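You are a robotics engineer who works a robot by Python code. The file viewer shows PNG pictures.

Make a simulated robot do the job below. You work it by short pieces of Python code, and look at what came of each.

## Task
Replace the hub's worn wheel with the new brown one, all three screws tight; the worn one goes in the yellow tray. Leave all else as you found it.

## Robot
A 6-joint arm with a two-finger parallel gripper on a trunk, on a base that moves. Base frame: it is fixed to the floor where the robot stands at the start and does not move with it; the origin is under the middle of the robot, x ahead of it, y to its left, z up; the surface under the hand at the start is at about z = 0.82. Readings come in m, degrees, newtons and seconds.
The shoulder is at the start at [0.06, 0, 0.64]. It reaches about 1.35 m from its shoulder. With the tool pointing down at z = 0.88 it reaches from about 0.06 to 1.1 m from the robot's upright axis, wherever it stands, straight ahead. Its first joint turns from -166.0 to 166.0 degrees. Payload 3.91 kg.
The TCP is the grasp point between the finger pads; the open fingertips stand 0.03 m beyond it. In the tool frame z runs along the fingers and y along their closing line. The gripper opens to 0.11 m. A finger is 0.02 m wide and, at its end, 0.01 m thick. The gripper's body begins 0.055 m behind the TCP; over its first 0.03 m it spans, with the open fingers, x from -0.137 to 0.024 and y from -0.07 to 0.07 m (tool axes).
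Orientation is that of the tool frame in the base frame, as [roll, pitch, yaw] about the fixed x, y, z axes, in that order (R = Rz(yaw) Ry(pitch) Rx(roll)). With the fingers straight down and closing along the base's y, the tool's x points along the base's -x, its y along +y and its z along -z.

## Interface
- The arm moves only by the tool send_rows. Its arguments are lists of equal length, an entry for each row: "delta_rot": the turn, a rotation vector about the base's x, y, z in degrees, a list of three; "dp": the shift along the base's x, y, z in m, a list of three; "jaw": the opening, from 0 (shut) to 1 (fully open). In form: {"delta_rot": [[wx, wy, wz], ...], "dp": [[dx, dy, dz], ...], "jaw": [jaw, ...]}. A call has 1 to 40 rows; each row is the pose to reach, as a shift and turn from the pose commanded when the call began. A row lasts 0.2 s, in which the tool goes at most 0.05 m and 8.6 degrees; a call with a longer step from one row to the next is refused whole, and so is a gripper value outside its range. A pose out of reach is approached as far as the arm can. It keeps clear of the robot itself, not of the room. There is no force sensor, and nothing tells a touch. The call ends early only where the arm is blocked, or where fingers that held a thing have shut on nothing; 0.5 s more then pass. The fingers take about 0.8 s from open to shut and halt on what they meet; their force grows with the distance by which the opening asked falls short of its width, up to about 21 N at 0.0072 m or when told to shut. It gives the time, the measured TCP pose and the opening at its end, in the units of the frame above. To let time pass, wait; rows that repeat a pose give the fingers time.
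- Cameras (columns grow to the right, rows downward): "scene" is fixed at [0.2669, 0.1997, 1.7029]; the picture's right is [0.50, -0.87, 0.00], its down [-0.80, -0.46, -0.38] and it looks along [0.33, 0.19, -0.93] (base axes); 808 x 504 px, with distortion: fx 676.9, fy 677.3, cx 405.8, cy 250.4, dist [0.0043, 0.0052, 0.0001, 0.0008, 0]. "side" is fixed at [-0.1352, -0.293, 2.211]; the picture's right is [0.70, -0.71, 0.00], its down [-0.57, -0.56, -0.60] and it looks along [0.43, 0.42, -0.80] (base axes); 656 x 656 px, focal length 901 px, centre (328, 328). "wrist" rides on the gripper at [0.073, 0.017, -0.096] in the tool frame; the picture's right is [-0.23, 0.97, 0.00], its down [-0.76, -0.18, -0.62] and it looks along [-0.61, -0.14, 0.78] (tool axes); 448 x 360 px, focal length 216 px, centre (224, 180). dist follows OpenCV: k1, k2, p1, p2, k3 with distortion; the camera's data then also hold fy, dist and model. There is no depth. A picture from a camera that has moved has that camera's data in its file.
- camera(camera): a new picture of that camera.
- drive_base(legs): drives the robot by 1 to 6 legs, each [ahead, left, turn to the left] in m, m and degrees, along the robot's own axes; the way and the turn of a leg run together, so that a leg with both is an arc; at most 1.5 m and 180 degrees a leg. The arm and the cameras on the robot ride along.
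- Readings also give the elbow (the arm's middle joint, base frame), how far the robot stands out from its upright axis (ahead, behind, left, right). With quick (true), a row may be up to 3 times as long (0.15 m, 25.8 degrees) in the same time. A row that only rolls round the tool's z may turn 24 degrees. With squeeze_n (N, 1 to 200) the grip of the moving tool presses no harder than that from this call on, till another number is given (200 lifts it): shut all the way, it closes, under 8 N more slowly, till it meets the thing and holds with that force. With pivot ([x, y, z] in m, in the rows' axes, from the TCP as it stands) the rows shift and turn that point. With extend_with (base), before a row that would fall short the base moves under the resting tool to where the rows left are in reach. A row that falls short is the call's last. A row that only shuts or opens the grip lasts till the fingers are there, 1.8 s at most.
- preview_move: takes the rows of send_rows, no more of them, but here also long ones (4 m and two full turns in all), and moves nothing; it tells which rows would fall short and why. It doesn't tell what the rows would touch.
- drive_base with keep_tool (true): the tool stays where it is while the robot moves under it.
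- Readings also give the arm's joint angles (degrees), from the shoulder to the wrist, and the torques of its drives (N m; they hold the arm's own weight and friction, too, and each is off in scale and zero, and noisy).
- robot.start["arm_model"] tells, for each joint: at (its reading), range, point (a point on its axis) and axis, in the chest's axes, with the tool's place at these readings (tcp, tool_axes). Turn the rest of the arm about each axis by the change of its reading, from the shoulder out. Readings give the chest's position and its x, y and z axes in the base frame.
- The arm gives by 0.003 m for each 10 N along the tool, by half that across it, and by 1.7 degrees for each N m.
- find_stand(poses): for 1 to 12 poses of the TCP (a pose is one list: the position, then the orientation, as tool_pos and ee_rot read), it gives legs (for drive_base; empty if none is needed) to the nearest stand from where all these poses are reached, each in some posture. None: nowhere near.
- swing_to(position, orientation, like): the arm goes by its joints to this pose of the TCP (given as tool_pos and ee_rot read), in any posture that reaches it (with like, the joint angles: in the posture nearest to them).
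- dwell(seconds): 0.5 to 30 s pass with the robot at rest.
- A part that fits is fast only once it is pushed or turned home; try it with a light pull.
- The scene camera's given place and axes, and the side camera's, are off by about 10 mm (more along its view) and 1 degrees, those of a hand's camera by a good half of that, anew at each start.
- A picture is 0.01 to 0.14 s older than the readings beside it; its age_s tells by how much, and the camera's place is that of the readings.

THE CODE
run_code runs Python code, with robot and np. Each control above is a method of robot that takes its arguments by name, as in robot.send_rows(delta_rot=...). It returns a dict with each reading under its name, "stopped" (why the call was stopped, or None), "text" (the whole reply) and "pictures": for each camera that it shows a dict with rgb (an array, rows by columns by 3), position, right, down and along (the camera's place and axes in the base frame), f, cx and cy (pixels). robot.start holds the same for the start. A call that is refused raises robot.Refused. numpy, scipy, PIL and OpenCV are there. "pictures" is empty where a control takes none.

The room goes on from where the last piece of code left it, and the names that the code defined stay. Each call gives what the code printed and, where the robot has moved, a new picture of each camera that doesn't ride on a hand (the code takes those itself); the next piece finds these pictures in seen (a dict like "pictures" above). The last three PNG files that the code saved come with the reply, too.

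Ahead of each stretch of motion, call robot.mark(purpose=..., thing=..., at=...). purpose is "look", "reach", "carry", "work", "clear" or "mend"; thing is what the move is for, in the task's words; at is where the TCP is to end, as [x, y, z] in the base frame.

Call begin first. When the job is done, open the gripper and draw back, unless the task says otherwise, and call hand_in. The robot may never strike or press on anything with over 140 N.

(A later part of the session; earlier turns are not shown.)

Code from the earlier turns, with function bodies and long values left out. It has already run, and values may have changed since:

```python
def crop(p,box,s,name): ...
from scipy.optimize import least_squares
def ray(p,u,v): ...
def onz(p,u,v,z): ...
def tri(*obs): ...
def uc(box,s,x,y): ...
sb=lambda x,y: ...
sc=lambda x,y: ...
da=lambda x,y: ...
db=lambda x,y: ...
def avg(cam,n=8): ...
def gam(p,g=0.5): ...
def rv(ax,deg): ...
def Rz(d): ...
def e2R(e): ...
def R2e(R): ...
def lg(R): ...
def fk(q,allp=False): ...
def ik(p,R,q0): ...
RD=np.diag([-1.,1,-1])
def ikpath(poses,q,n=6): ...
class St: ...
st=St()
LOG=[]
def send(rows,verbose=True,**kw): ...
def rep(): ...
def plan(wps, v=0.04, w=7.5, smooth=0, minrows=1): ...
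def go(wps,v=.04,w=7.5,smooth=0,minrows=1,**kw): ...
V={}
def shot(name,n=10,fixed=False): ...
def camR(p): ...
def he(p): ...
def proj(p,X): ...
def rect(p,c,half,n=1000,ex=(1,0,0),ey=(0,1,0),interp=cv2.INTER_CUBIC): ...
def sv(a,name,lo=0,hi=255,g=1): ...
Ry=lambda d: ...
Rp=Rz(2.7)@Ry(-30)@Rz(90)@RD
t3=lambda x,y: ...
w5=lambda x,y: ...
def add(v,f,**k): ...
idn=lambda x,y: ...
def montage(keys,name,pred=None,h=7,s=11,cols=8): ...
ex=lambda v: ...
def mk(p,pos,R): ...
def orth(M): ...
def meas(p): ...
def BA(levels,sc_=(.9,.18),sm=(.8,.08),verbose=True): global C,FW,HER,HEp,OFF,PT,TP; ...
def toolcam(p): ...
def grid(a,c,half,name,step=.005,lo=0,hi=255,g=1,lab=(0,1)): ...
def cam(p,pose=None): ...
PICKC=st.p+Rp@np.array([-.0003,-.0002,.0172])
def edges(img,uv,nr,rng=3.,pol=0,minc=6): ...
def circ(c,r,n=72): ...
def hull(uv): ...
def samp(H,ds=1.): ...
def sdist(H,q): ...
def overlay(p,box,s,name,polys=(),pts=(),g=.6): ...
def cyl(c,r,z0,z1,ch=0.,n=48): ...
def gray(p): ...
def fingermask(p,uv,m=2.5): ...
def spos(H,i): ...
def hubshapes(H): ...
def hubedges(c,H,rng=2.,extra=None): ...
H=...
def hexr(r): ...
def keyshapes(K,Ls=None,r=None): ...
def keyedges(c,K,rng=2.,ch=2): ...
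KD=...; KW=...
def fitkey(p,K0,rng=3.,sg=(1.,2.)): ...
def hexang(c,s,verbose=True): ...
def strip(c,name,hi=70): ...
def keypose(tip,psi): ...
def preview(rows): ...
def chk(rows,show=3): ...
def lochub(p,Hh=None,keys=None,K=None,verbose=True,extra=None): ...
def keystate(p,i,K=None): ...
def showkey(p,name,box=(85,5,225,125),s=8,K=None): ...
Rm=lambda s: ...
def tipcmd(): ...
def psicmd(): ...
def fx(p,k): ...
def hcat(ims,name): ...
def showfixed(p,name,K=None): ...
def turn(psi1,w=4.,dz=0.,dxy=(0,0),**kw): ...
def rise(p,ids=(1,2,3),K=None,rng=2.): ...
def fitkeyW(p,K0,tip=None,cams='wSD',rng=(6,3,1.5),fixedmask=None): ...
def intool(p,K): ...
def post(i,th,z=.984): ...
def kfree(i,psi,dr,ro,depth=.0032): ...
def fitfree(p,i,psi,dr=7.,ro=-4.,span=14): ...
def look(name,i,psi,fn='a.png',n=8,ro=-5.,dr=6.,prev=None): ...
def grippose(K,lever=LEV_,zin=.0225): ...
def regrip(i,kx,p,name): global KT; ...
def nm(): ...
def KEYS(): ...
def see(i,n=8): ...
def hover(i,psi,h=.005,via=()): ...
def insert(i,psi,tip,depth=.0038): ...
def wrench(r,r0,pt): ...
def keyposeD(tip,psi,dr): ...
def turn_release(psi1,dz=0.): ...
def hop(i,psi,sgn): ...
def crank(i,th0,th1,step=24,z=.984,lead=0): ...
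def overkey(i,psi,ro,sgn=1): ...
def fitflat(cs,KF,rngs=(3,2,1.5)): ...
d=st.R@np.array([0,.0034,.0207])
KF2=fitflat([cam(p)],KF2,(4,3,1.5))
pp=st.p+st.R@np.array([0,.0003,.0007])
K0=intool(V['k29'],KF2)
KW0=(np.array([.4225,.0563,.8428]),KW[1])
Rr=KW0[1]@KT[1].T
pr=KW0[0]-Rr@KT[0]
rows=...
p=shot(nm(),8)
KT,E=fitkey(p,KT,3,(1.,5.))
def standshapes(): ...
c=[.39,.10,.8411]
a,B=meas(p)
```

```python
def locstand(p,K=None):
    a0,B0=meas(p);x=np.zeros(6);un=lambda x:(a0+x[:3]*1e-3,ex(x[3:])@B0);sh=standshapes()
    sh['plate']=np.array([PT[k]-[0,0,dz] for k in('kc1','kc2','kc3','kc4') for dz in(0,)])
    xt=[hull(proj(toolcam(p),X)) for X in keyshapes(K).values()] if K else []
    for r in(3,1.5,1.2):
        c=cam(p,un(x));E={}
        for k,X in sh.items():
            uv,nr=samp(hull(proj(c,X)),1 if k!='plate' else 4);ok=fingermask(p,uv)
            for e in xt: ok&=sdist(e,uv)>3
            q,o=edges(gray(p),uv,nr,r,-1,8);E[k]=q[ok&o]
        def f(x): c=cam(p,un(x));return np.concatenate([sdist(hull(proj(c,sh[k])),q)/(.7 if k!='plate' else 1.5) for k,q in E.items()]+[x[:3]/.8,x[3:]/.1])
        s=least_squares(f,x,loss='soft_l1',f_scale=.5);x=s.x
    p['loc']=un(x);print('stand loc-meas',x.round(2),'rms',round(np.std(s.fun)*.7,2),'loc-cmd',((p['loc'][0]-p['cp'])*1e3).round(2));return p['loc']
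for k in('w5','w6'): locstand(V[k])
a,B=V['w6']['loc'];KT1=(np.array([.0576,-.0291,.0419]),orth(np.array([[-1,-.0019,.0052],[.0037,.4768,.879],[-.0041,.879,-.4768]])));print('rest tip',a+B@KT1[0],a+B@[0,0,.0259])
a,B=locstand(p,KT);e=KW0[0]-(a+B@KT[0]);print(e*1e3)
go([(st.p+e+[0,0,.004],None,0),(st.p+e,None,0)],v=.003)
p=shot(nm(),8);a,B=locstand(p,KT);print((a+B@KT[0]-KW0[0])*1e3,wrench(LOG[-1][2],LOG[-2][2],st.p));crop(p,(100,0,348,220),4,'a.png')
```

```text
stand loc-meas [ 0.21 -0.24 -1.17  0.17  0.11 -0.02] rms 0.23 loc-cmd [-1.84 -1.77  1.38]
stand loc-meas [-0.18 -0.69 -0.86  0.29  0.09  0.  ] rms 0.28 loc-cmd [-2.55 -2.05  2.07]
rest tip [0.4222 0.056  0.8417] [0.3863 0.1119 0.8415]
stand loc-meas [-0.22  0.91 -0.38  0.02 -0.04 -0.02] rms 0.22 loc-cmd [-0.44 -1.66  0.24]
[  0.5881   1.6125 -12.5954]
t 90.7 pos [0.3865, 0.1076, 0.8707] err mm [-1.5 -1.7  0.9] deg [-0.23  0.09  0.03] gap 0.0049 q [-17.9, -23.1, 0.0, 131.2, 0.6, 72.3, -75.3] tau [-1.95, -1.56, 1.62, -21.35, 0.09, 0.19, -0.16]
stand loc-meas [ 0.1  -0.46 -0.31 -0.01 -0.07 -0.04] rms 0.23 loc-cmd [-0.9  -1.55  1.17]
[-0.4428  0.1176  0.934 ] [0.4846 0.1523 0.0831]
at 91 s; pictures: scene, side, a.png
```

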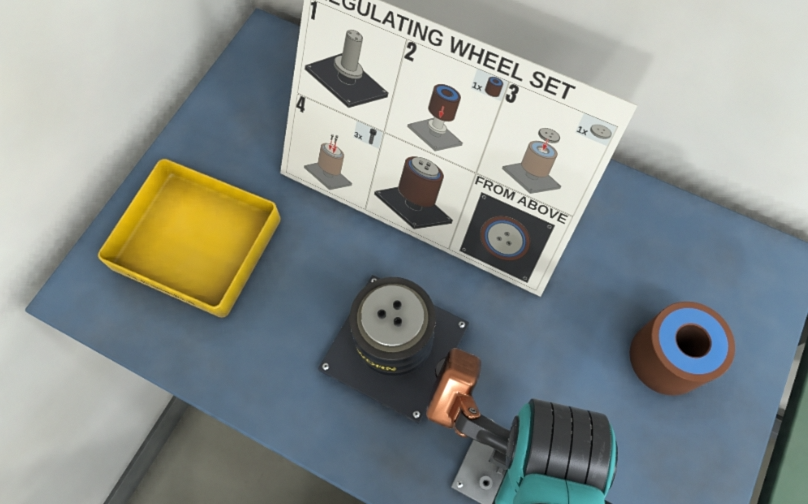

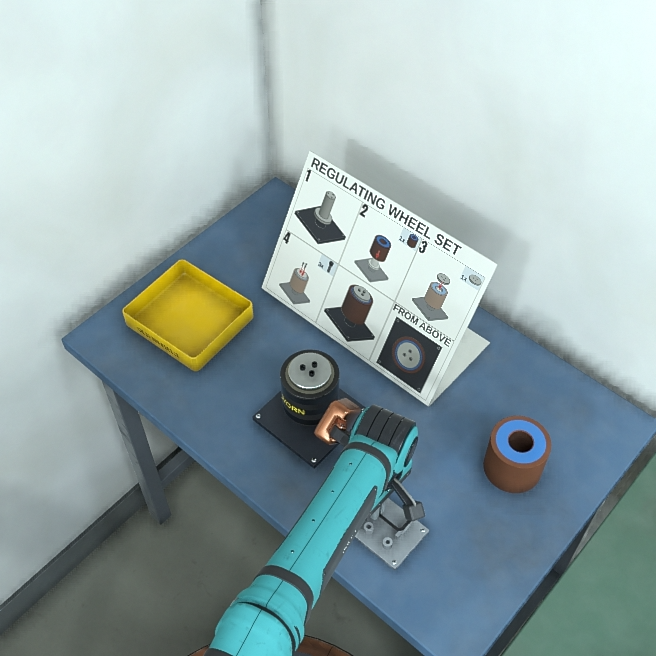

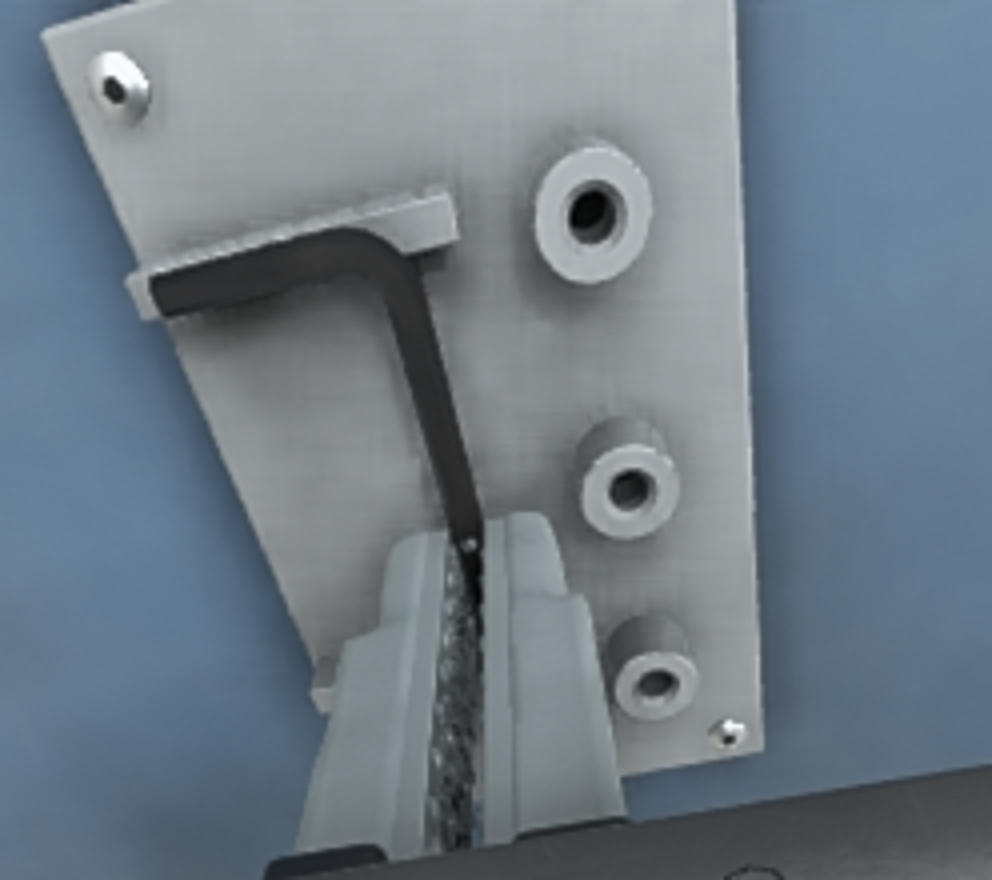

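```python
pp=st.p+[.0002,-.0003,-.0016];send([(pp,st.R,0),(pp,st.R,0),(pp,st.R,.118)])
go([(st.p+[-.003,.001,.008],ex(lg(Rp@st.R.T)*.2)@st.R,.118),(PICKC-Rp[:,2]*.009,Rp,.118)],v=.01,w=6)
p=shot(nm(),8);a,B=locstand(p,intool(p,KW0));KF2=fitflat([cam(p)],KW0,(4,2,1.5));g=B.T@(KF2[0]+KF2[1]@[.0572,0,KD[0]]-a);print('grip pt in tool',g)
overlay(p,(110,10,310,190),6,'a.png',[hull(proj(cam(p),X)) for X in keyshapes(KF2).values()])
```

```text
t 91.6 pos [0.3877, 0.1072, 0.8693] err mm [-0.5 -1.8  1.1] deg [ 0.25  0.42 -0.06] gap 0.0128 q [-17.5, -22.9, 0.0, 131.3, 1.0, 72.0, -75.8] tau [-0.66, -1.65, 1.18, -20.76, 0.19, 0.2, -0.21]
t 94.1 pos [0.37, 0.1096, 0.871] err mm [-1.5 -3.4  1.3] deg [ 0.2   0.11 -0.1 ] gap 0.0128 q [-27.0, -35.6, 0.0, 140.8, -15.9, 48.2, -57.7] tau [-2.04, 10.78, 1.15, -21.6, -0.24, -0.48, 0.04]
stand loc-meas [ 0.58 -0.14 -0.83  0.04  0.01 -0.11] rms 0.32 loc-cmd [-0.82 -2.75  0.94]
[0.423  0.0564 0.8413] dir 93.07134456976296 0.17244555872726874
grip pt in tool [-0.0006  0.0004  0.0336]
at 94 s; pictures: scene, side, a.png
```

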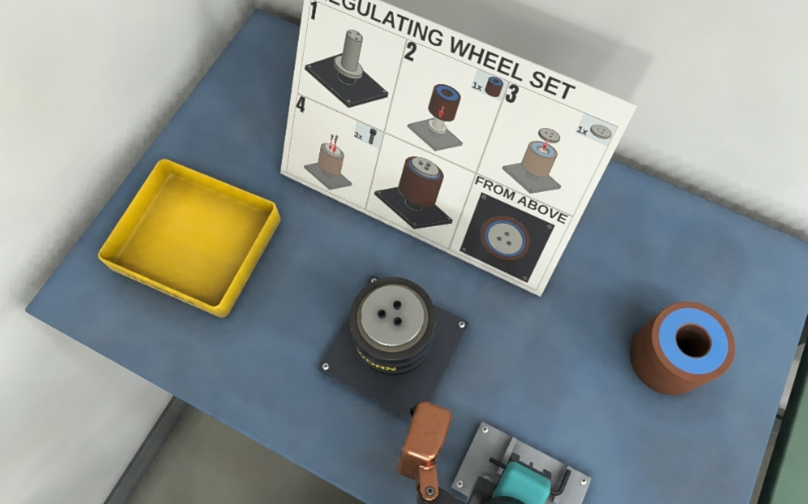

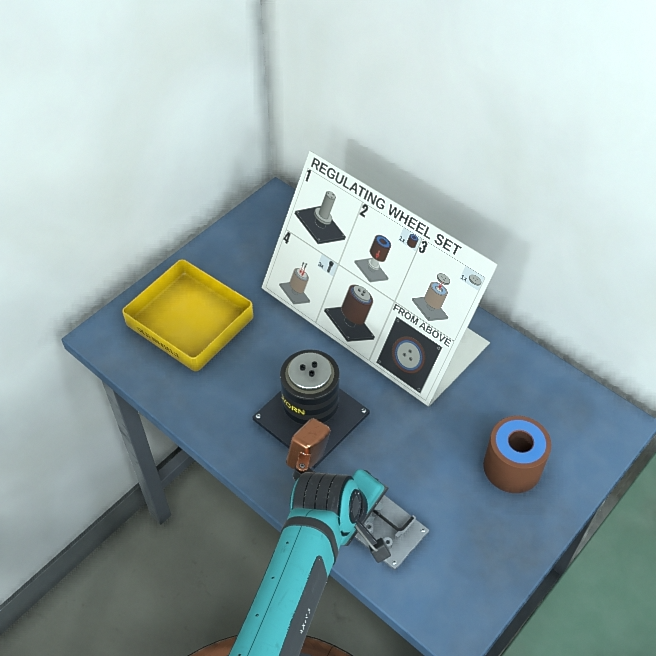

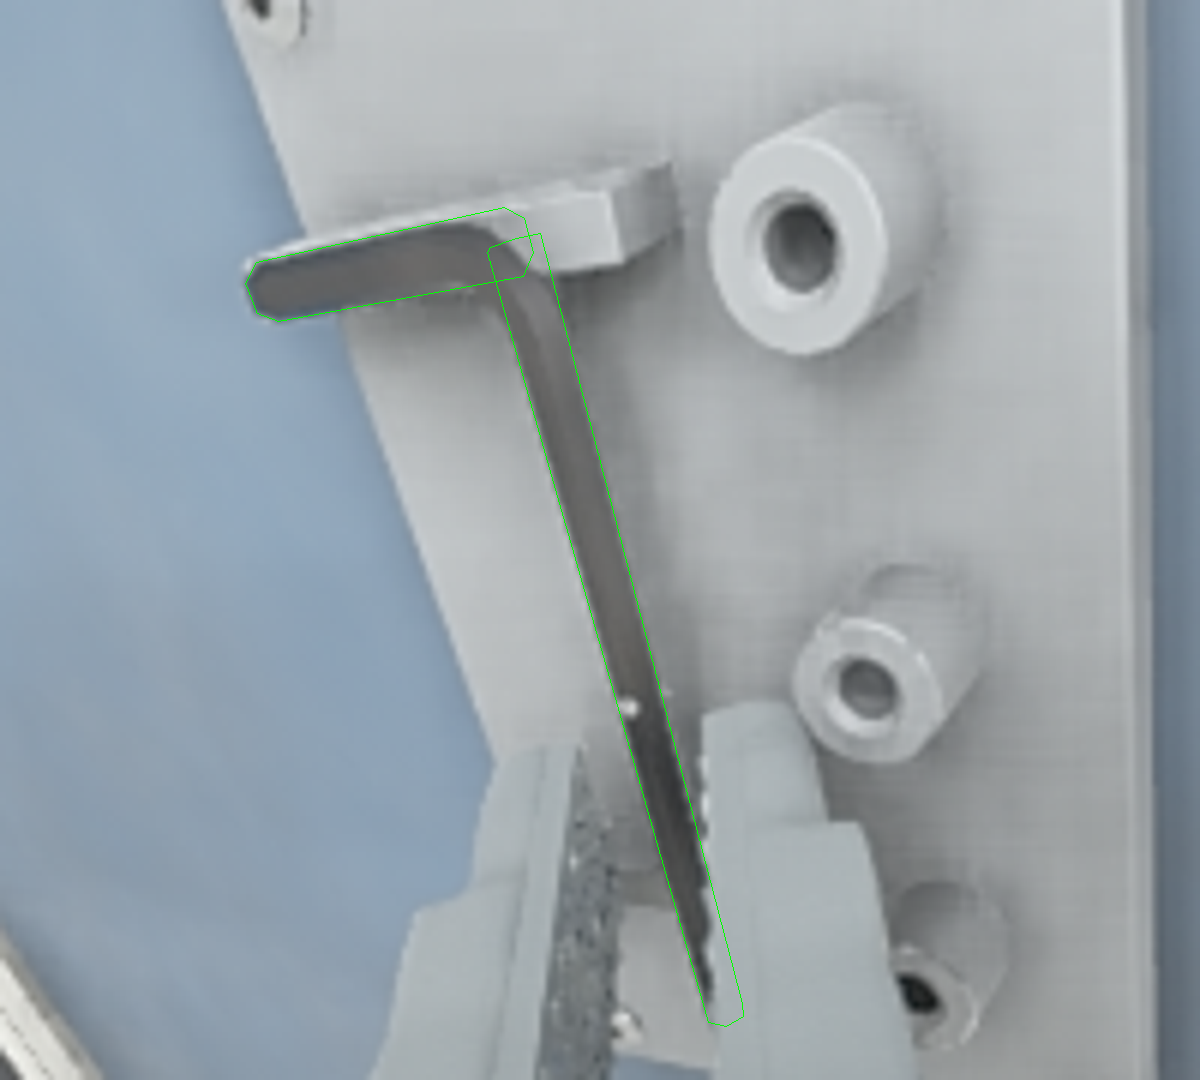

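```python
pp=st.p+Rp@np.array([-.0006,.0003,.0083]);rows=plan([(pp,Rp,.118)],v=.005);rows.append((pp,Rp,0));send(rows)
p=shot(nm(),8);KT,E=fitkey(p,KT1,3,(.7,1.));KT2=KT
pe,Re=keypose(spos(H,2)+[0,0,.014],-57)
Rm=lambda s:ex(lg(Re@st.R.T)*s)@st.R
rows=plan([(st.p+[0,0,.05],None,0),([.40,.14,1.03],Rm(.3),0),(pe+[0,-.005,.025],Rm(.92),0),(pe,Re,0)],smooth=1.2);rows.append((pe-[0,0,.005],Re,0))
if st.r['finger_gap']>.003 and chk(rows):
    robot.mark(purpose='carry',thing='hex key',at=pe.tolist());send(rows)
    p,tip=see(2,12);showkey(p,'a.png',box=(65,25,225,165),s=7);print(rise(p,K=KT));strip(cam(p),'b.png',90)
```

```text
t 95.3 pos [0.3749, 0.1103, 0.864] err mm [-0.5 -3.5  1.6] deg [ 0.1  0.1 -0.1] gap 0.0041 q [-26.5, -34.8, 0.0, 141.3, -15.9, 46.9, -57.9] tau [-1.72, 9.92, 1.68, -21.9, -0.34, -0.46, -0.04]
key fit [-0.8518 -0.1728 -0.1119 -0.0699  0.0064  0.0518] rms 0.14 tip [ 0.0568 -0.0292  0.0418] grip [-0.0009 -0.0001  0.0258]
rows 24 min [-32. -35.   0. 123. -15.  18. -58.] max [-18. -28.   0. 138.  25.  60.  86.] ok True
t 101.3 pos [0.4743, 0.2619, 1.0311] err mm [-1.5 -1.2  1.5] deg [-0.05 -0.2  -0.03] gap 0.0041 q [-31.9, -27.9, 0.0, 128.6, 3.7, 17.7, 86.0] tau [-1.77, 0.5, 1.24, -23.2, -0.28, -0.97, -0.3]
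loc-meas [ 0.5   0.82 -0.4  -0.03  0.03 -0.01] rms 0.16 loc-cmd [-1.02 -0.45  1.2 ]
tip-screw mm [-0.92 -0.55 10.04] psi -57.0 lean [-0.1  0.1]
{1: np.float64(1.23), 2: np.float64(0.14), 3: np.float64(3.53)}
at 101 s; pictures: scene, side, a.png, b.png
```

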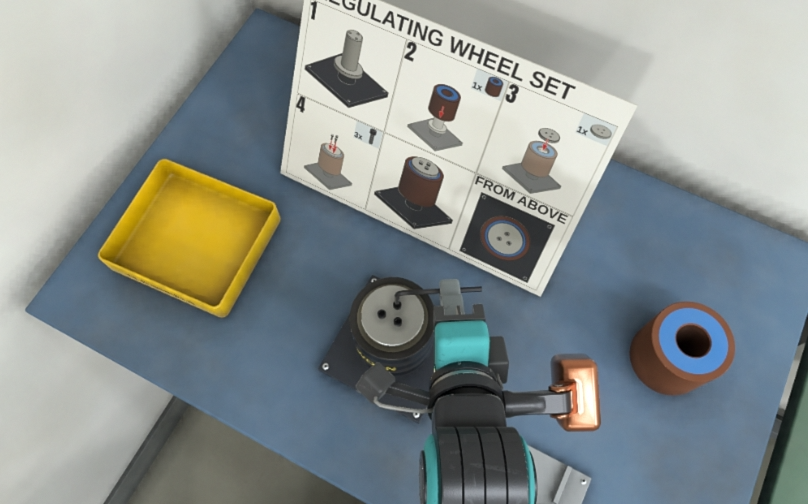

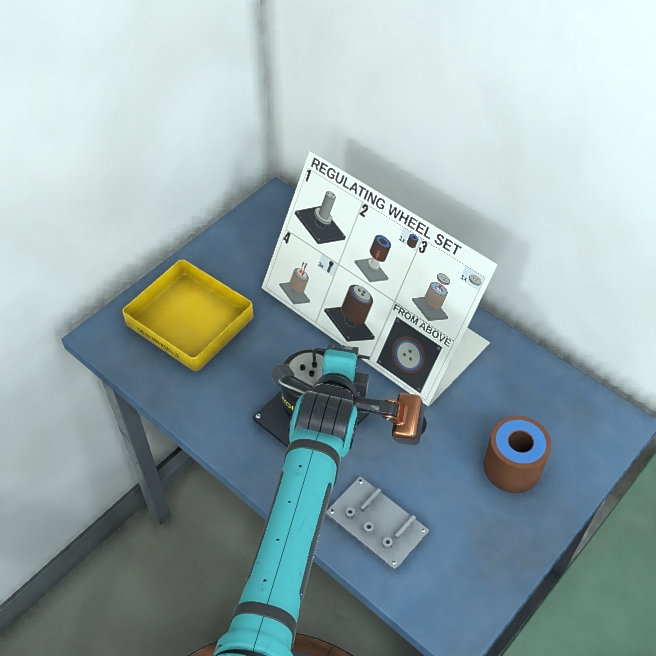

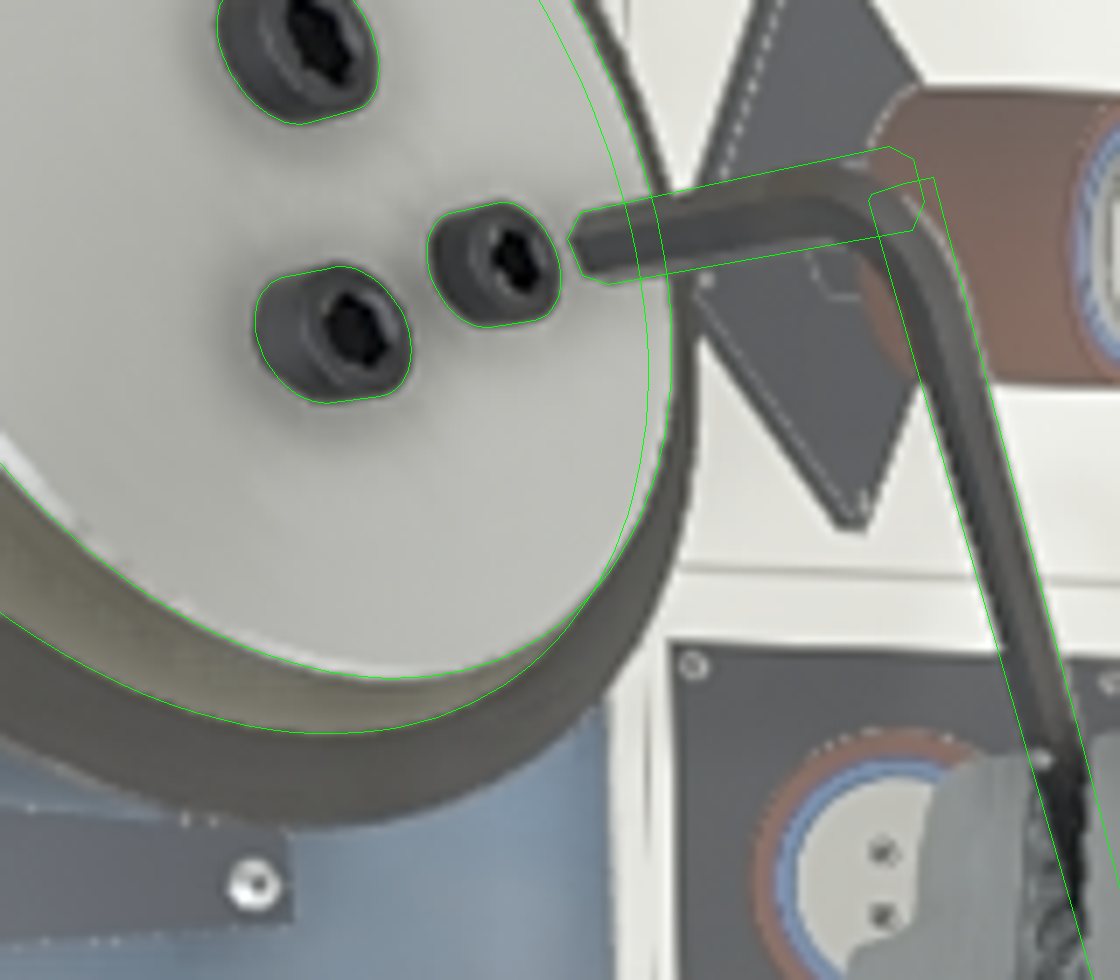

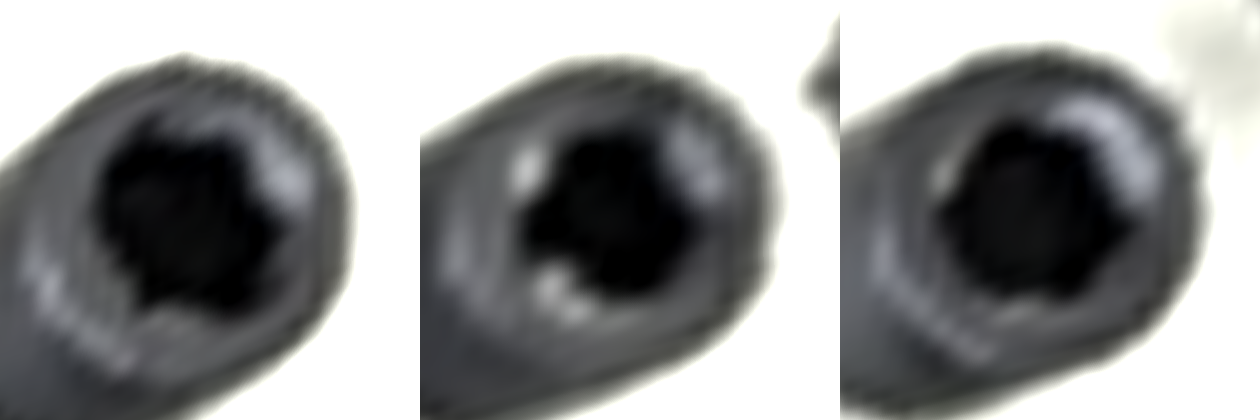

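```python
H['u1']=.0011;r0=LOG[-1][2]
BIAS=np.array([-.0008,-.00055,0])
p,tip=insert(2,-57,tip,.004);showkey(p,'a.png',box=(85,25,225,145),s=7);print(wrench(LOG[-1][2],r0,tip))
```

```text
t 102.8 pos [0.4759, 0.262, 1.0216] err mm [-0.  -1.1  0.6] deg [-0.05 -0.2  -0.03] gap 0.0041 q [-31.9, -27.8, 0.0, 129.6, 4.0, 16.6, 85.6] tau [-0.96, 1.26, 1.42, -22.56, -0.22, -1.15, -0.32]
loc-meas [-1.74 -0.27 -0.19 -0.05  0.09  0.  ] rms 0.19 loc-cmd [-1.63 -0.56  0.66]
tip-screw mm [-1.41 -0.6   1.03] psi -57.0 lean [-0.1  0.1]
t 103.8 pos [0.4749, 0.2613, 1.0181] err mm [-1.6 -1.8  2.1] deg [ 0.15 -0.32  0.07] gap 0.0041 q [-31.7, -27.7, 0.0, 130.0, 4.8, 16.0, 85.0] tau [-0.79, 1.57, 1.0, -22.0, -0.25, -0.84, -0.44]
loc-meas [-0.12  0.88 -0.75 -0.01  0.1  -0.01] rms 0.19 loc-cmd [-1.12 -0.53  1.45]
tip-screw mm [-0.32 -0.4  -3.05] psi -57.0 lean [-0.1 -0.1]
[-1.1483 -0.3436  1.684 ]
at 104 s; pictures: scene, side, a.png
```

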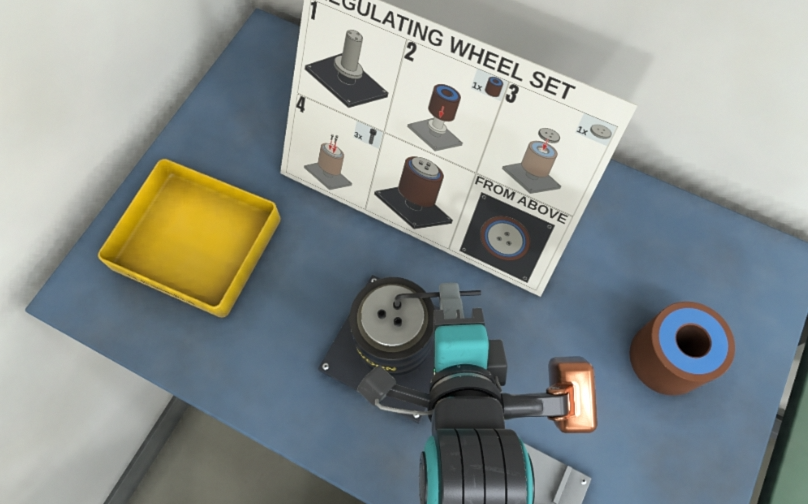

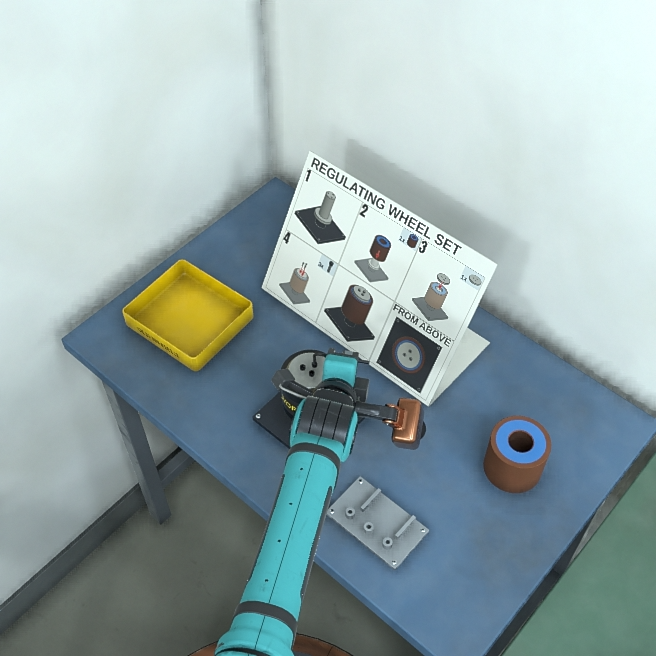

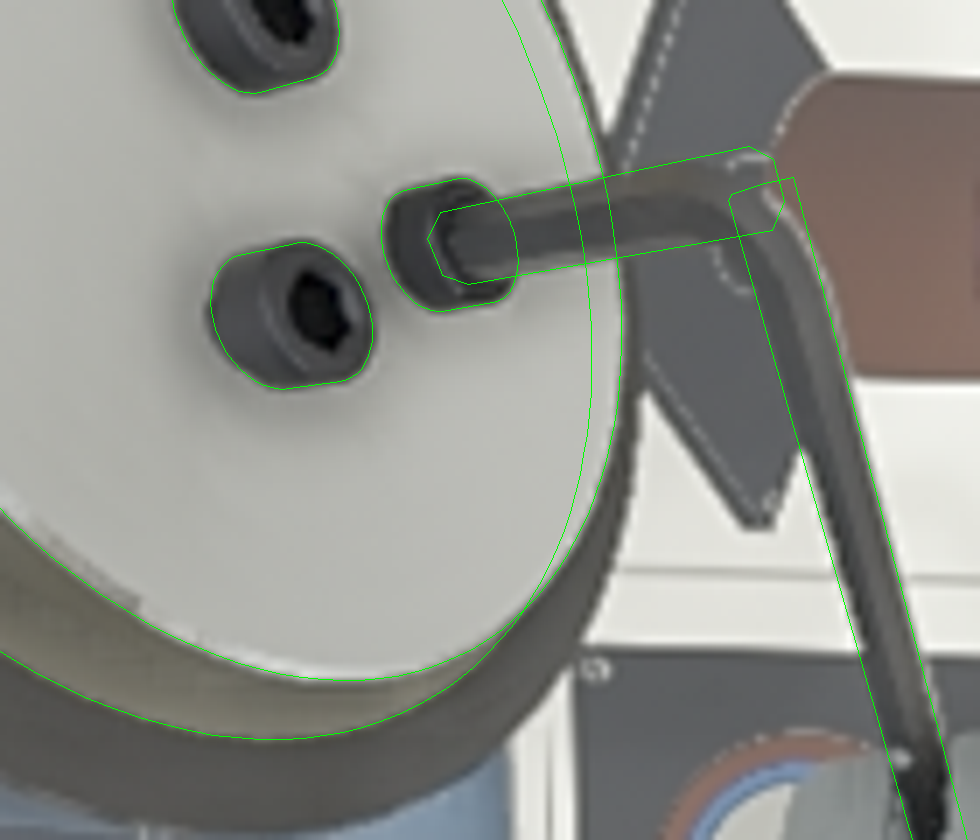

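```python
turn(-45,3,dz=-.0007,dxy=(-.0003,-.0002));print(wrench(LOG[-1][2],r0,tip))
turn_release(8,.0003)
p=shot(nm(),6,True);lochub(p,K=KT,keys=KEYS());Kw=fitkeyW(p,kfree(2,8,7,0),spos(H,2)-[0,0,.0033],rng=(4,2,1.5));showkey(p,'a.png',box=(105,25,255,185),s=6,K=intool(p,Kw));showfixed(p,'b.png',K=intool(p,Kw))
```

```text
t 105.4 pos [0.4877, 0.2656, 1.0162] err mm [-0.8 -1.1  0.9] deg [ 0.28  0.07 -0.13] gap 0.0042 q [-24.6, -25.6, 0.0, 128.7, 48.4, 24.4, 34.7] tau [-2.13, 0.72, 1.08, -21.6, 0.43, -0.34, -0.42]
[ 1.2068 -4.2807  1.3515]
t 107.7 pos [0.5269, 0.3085, 1.0114] err mm [-1.3 -0.7  2. ] deg [ 0.32  0.1  -0.46] gap 0.0042 q [-14.5, -6.3, 0.0, 114.3, 64.0, 78.7, -7.6] tau [-2.88, -19.64, 1.12, -18.97, 0.32, 0.75, -0.36]
t 108.5 pos [0.5268, 0.3079, 1.0108] err mm [-1.4 -1.3  1.4] deg [-0.07  0.04  0.08] gap 0.0147 q [-14.6, -6.1, 0.0, 114.1, 63.6, 79.0, -7.8] tau [-1.44, -20.39, 1.38, -20.78, 1.06, 0.58, -0.29]
loc-meas [ 0.62 -0.11 -1.12 -0.14 -0.05 -0.02] rms 0.19 loc-cmd [-0.51 -1.36  0.18]
key psi 4.0 droop 7.9 roll -0.3 tip [0.4636 0.3231 0.972 ] grip pt in tool [-0.0017 -0.0016  0.0236]
at 108 s; pictures: scene, side, a.png, b.png
```

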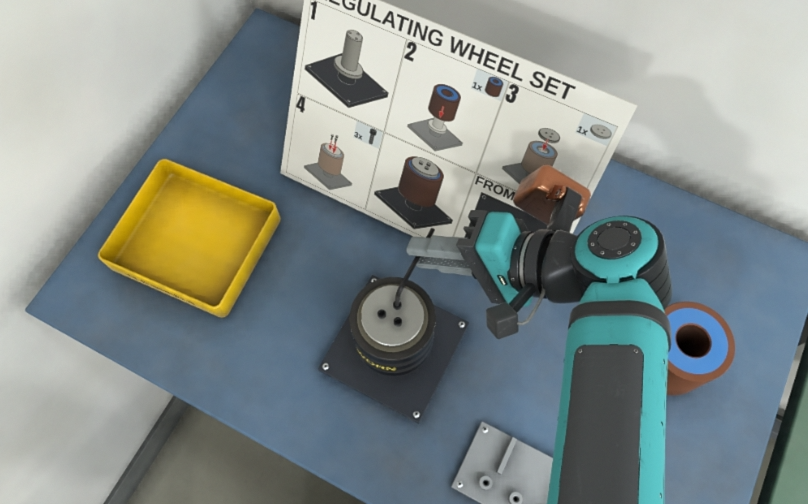

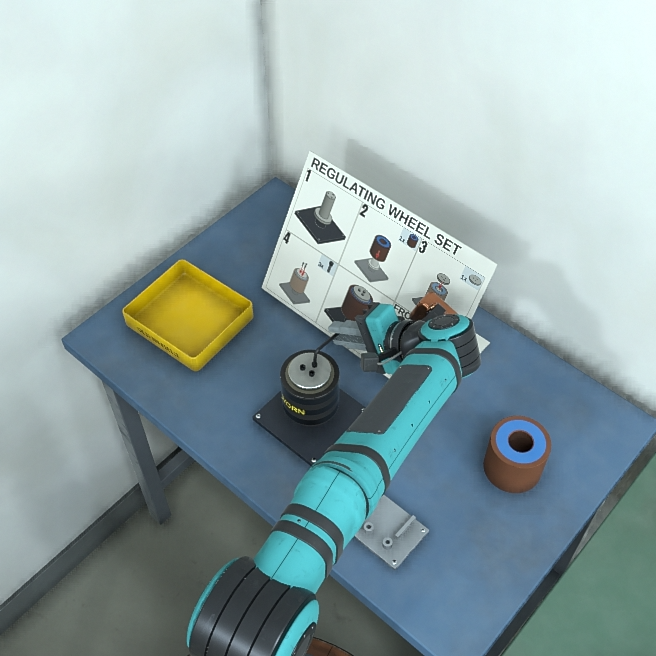

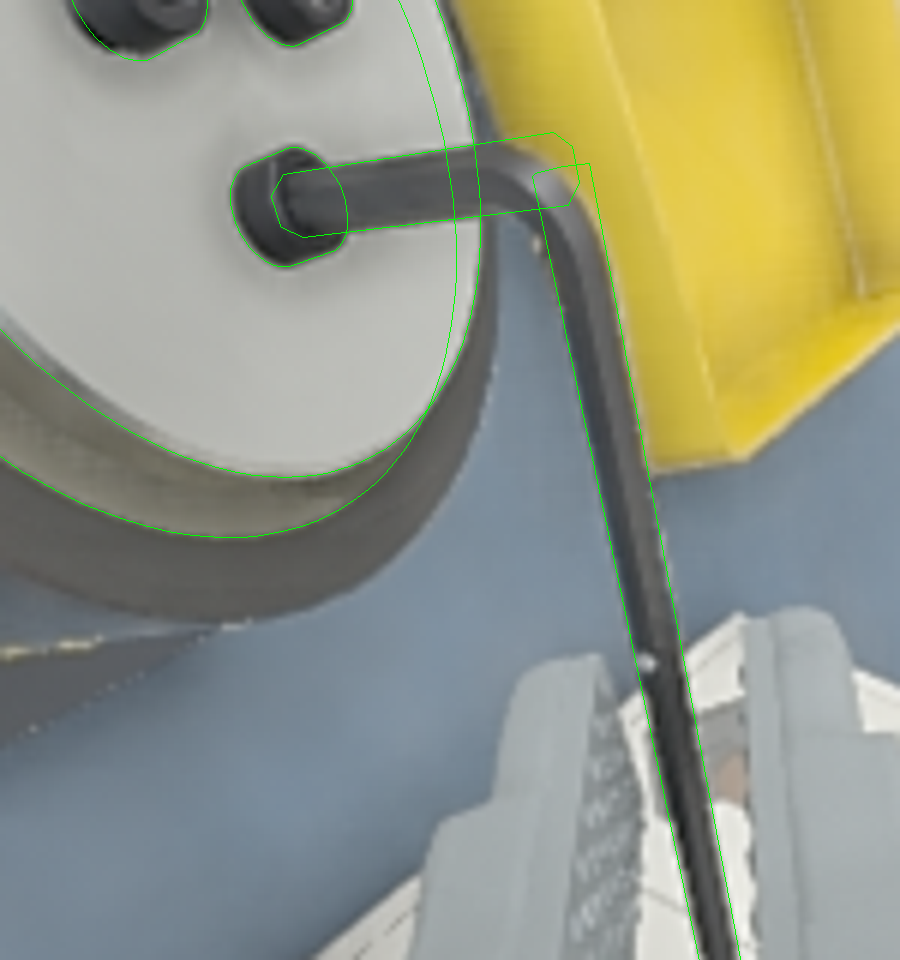

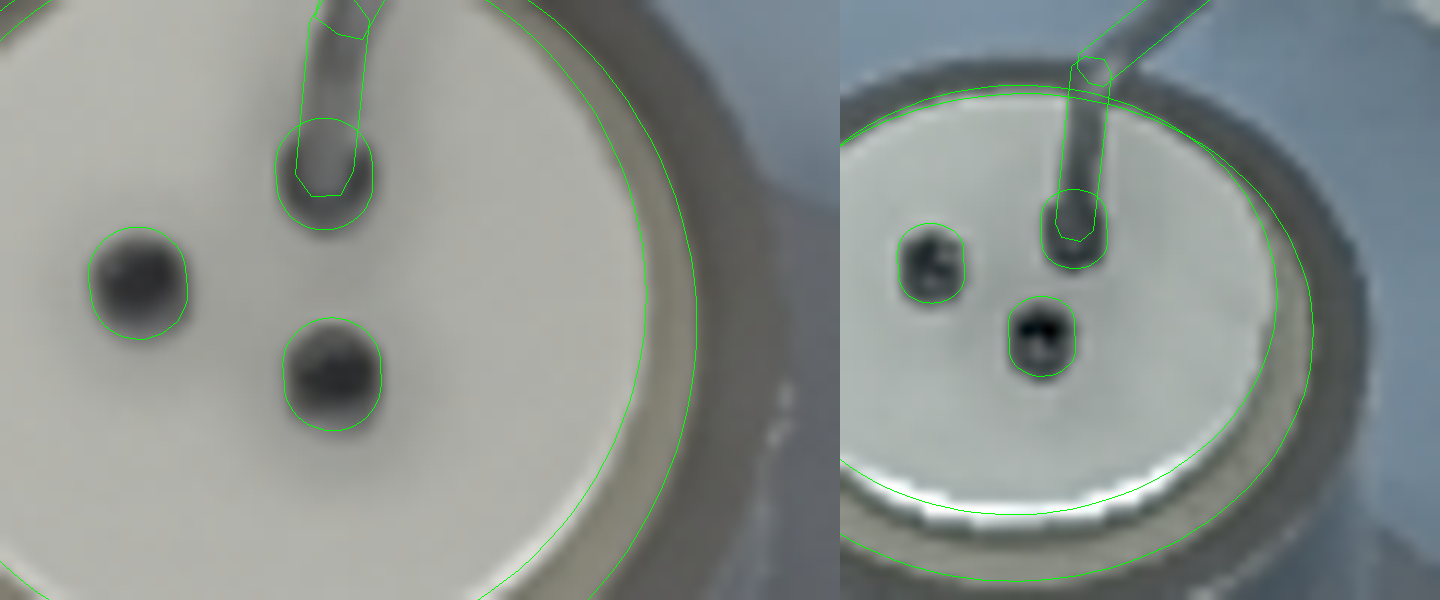

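```python
H['u2']=.00015
ZIN=.0185
gp,gR=grippose(Kw,0,ZIN);R2=ex(lg(gR@st.R.T)*.5)@st.R
robot.mark(purpose='reach',thing='hex key',at=gp.tolist())
w2=Kw[0]+Kw[1]@[.035,-.013,KD[0]+.024]-R2[:,2]*.03
rows=plan([(st.p-st.R[:,2]*.017,None,.15),(w2,R2,.17),(gp-gR[:,2]*.024,gR,.17)],v=.01,w=8,smooth=.5)
if chk(rows): send(rows)
p=shot(nm(),8);lochub(p,K=intool(p,Kw),keys=KEYS());showkey(p,'a.png',box=(150,60,280,190),s=7,K=intool(p,Kw));print(intool(p,Kw)[0])
```

```text
rows 11 min [-36.  -7.   0.  98.   4.  80.  -8.] max [-14.  -4.   0. 114.  63.  93.  32.] ok True
t 111.6 pos [0.4715, 0.3233, 1.0483] err mm [-2.5 -0.7  1.5] deg [-0.09 -0.19  0.1 ] gap 0.0173 q [-36.6, -4.9, 0.0, 97.8, 4.0, 93.5, 32.5] tau [-0.12, -23.34, 1.8, -21.01, 0.03, 0.27, -0.23]
loc-meas [ 0.03  0.9   0.33  0.   -0.    0.01] rms 0.2 loc-cmd [-1.73  0.4   1.66]
[-0.0018 -0.0005  0.0769]
at 112 s; pictures: scene, side, a.png
```

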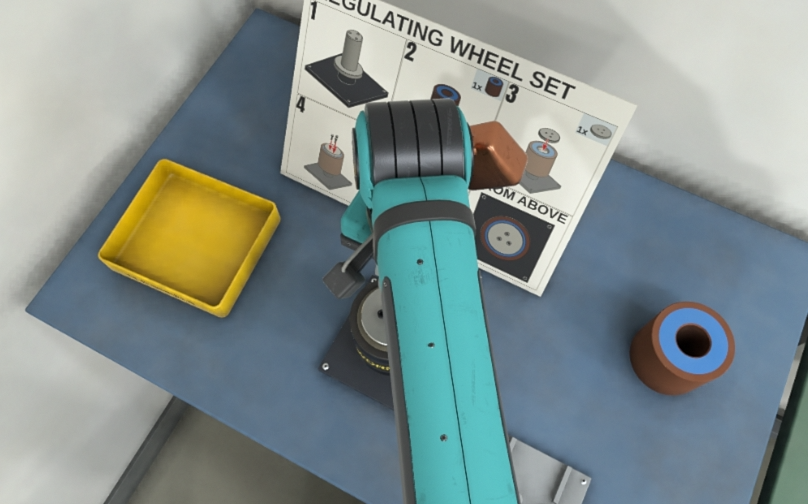

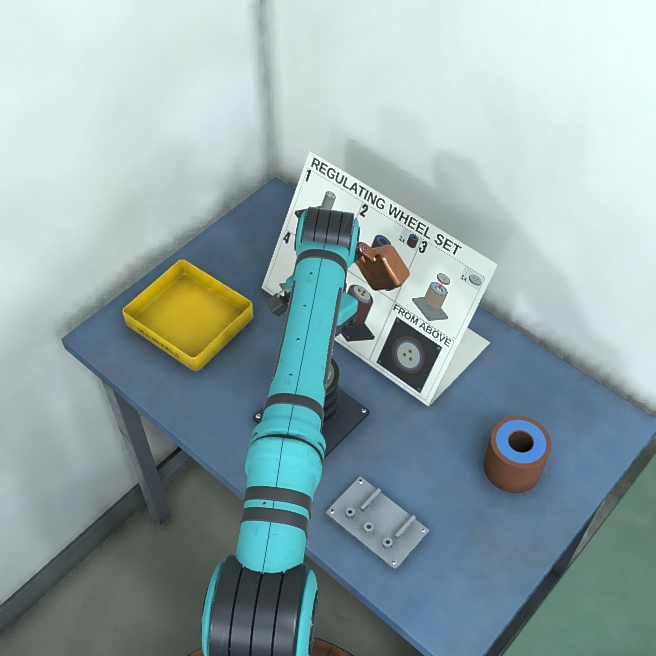

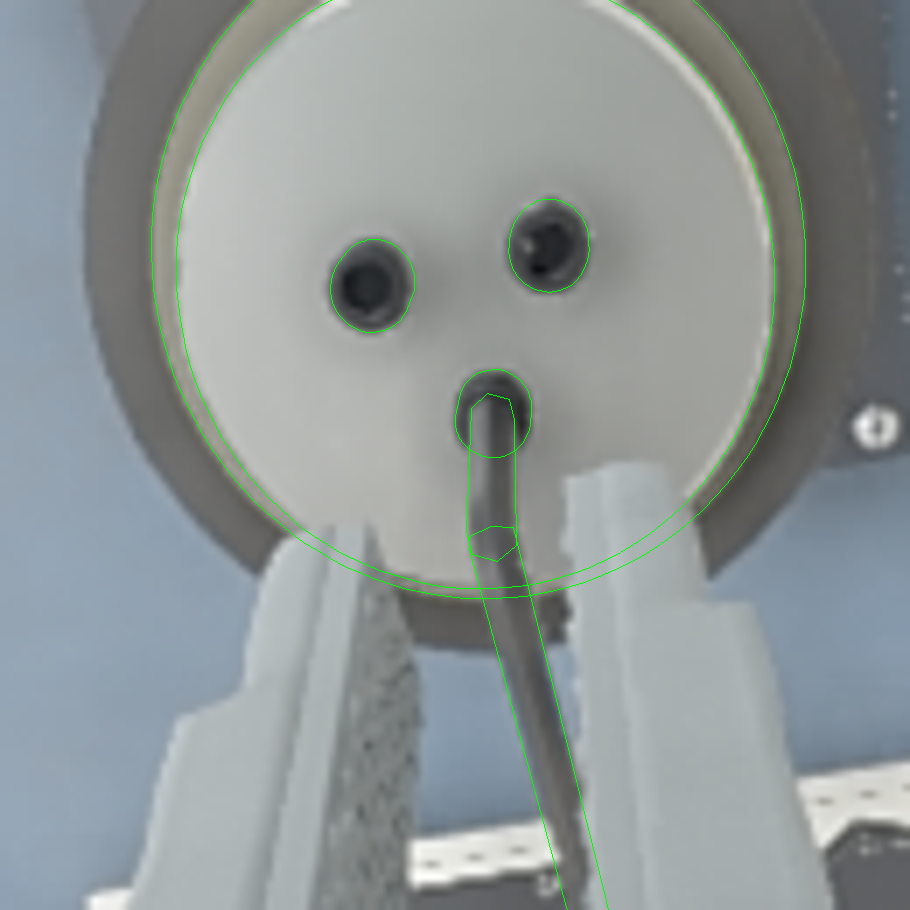

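```python
d=intool(p,Kw)[0]-[0,0,.0515]
go([(st.p+st.R@(d*[1,1,.6]),None,.15),(st.p+st.R@d,None,.13)],v=.007)
p=shot(nm(),8);lochub(p,K=intool(p,Kw),keys=KEYS());d=intool(p,Kw)[0]-[0,0,.0515];print(d)
pp=st.p+st.R@d;send([(pp,st.R,.13),(pp,st.R,0)])
p=shot(nm(),8);lochub(p,K=intool(p,Kw),keys=KEYS());Kt=intool(p,Kw);print(Kt[0],lg(Kt[1]@RD.T));showkey(p,'a.png',box=(150,60,280,190),s=7,K=Kt)
print(st.r['text'])
```

```text
t 113.0 pos [0.4723, 0.3218, 1.0223] err mm [ 0.  -1.6  1. ] deg [-0.09 -0.09  0.1 ] gap 0.0145 q [-36.5, -5.0, 0.0, 100.6, 4.0, 91.0, 32.2] tau [-1.71, -23.34, 1.64, -21.54, -0.06, 0.27, -0.14]
loc-meas [-0.75 -0.04  0.55  0.01 -0.    0.  ] rms 0.23 loc-cmd [-0.68 -1.17  1.29]
[ 0.0008  0.0016 -0.0002]
t 113.7 pos [0.4707, 0.3238, 1.0221] err mm [-0.7 -1.1  0.4] deg [-0.2  -0.    0.11] gap 0.0046 q [-36.6, -5.0, 0.0, 100.6, 4.0, 91.0, 32.4] tau [-2.03, -22.04, 1.03, -21.48, 0.0, 0.32, -0.23]
loc-meas [ 0.69  0.25  0.25  0.   -0.01  0.  ] rms 0.2 loc-cmd [-0.15 -1.33  0.72]
[0.0006 0.0003 0.051 ] [ 0.0339 -0.0013  0.1525]
clock: 113.7
tool_pos: [0.4707, 0.3238, 1.0221]
ee_rot: [-179.8, -7.9, -175.9]
finger_gap: 0.0046
joint angles: [-36.6, -5.0, 0.0, 100.6, 4.0, 91.0, 32.4]
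joint torques: [-2.03, -22.04, 1.03, -21.48, 0.0, 0.32, -0.23]
elbow: [0.0567, -0.0014, 1.2338]
joints allow a turn about the tool's z of: [140.0, -200.0]
robot x, y, heading: [-0.0001, -0.0035, -0.2]
stands out: [0.627, 0.305, 0.385, 0.305]
chest position: [0.062, -0.0002, 0.6394]
chest axes: [[1.0, 0.0, -0.0023], [0.0, 1.0, -0.001], [0.0023, 0.001, 1.0]]
at 114 s; pictures: scene, side, a.png
```

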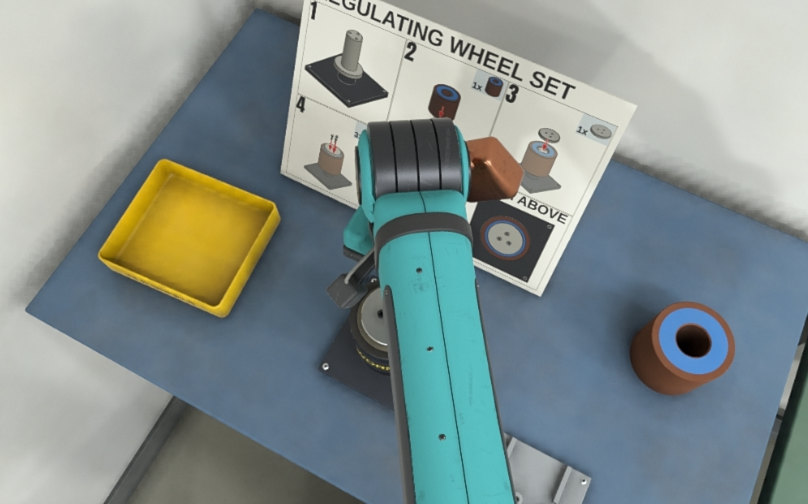

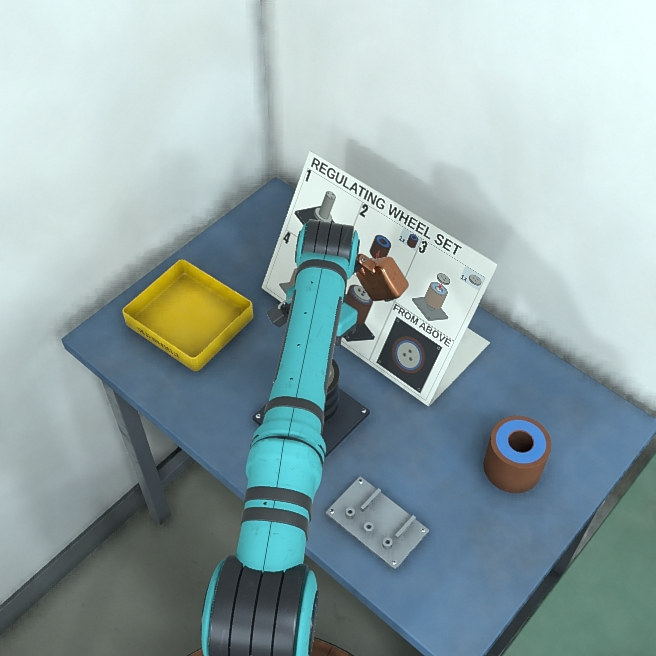

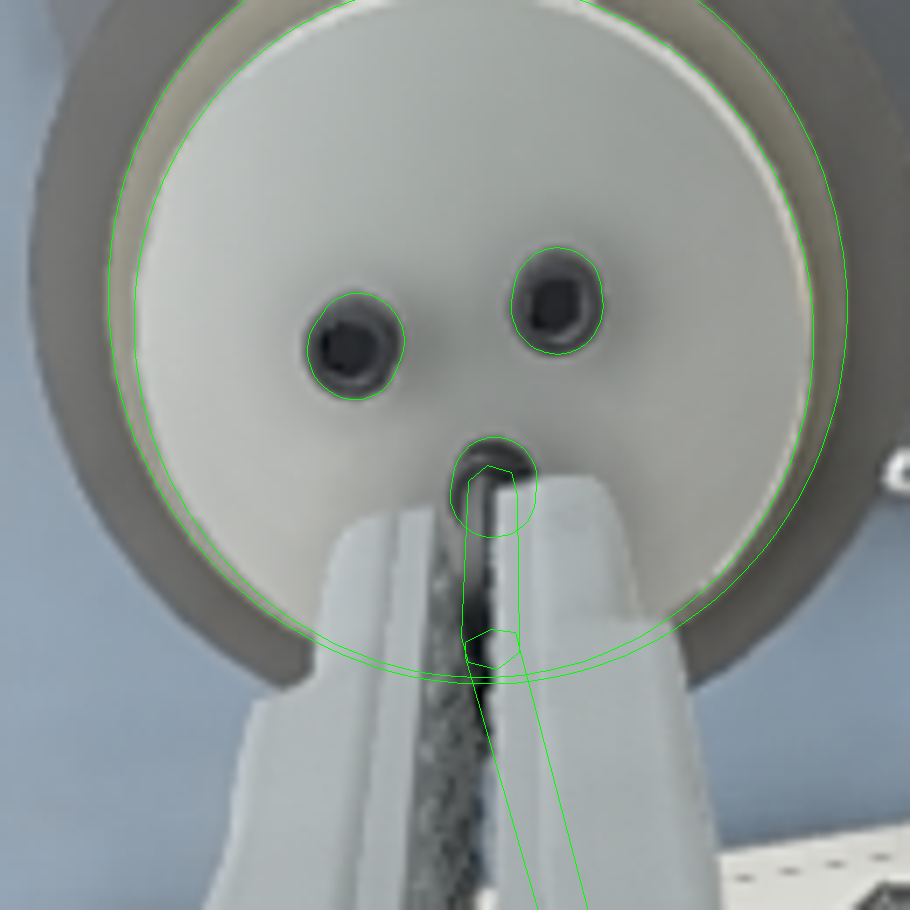

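```python
KT=(np.array([.0005,0.,.051]),RD.copy());st.psi=psicmd()
def kp(t,psi): R=Rz(psi)@RD;return (np.array(t)-R@KT[0],R,0)
def spinrows(t,a,b,w=23.5,ramp=(10,)):
    sg=np.sign(b-a);A=[a+sg*r for r in ramp];s=A[-1] if A else a;A+=list(np.linspace(s,b,int(np.ceil(abs(b-s)/w))+1)[1:])
    return [kp(t+[0,0,(x-a)/360*.001],x) for x in A],t+[0,0,(b-a)/360*.001]
def rewindrows(t,a,b,t2=None,up=.008,end=.006):
    t2=t if t2 is None else t2;rows=[kp(t+[0,0,.004],a),kp(t+[0,0,up],a)];n=max(4,int(np.ceil(abs(b-a)/23.5)));zt=max(t[2],t2[2])+up
    for k in range(1,n+1):
        s=min(1,k/(n*.6));q=t+(t2-t)*s;q[2]=zt+(t2[2]+end-zt)*np.clip((k-n+3)/3,0,1);rows.append(kp(q,a+(b-a)*k/n))
    return rows
t=tipcmd();robot.mark(purpose='work',thing='screw',at=kp(t,0)[0].tolist())
rows=plan([kp(t,st.psi)],w=4);r2,t=spinrows(t,st.psi,189);rows+=r2
preview(rows)
send(rows);st.psi=189;H['u2']=.00067
p,tip=see(2,6);showkey(p,'a.png',box=(150,60,280,190),s=7)
```

```text
would fall short: row 11 (row 11: joint 6 at its end (1 is at the shoulder); short by 0.002 m and 36.0 degrees; another posture of the arm reaches the last pose; with extend_with the robot looks for a place from which the rows are in reach)
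t 116.5 pos [0.4626, 0.3229, 1.0243] err mm [-0.8 -1.4  1.5] deg [-0.39 -0.06  0.4 ] gap 0.0046 q [-38.9, -7.9, 0.0, 103.1, -0.3, 84.8, -150.3] tau [-2.91, -20.53, 1.49, -20.66, 0.47, 1.14, -0.06]
loc-meas [ 0.79  0.71 -0.72  0.01 -0.   -0.  ] rms 0.21 loc-cmd [-0.16 -1.03  0.74]
tip-screw mm [ 0.08 -0.18 -3.37] psi -170.6 lean [-0.1  0.3]
at 117 s; pictures: scene, side, a.png
```

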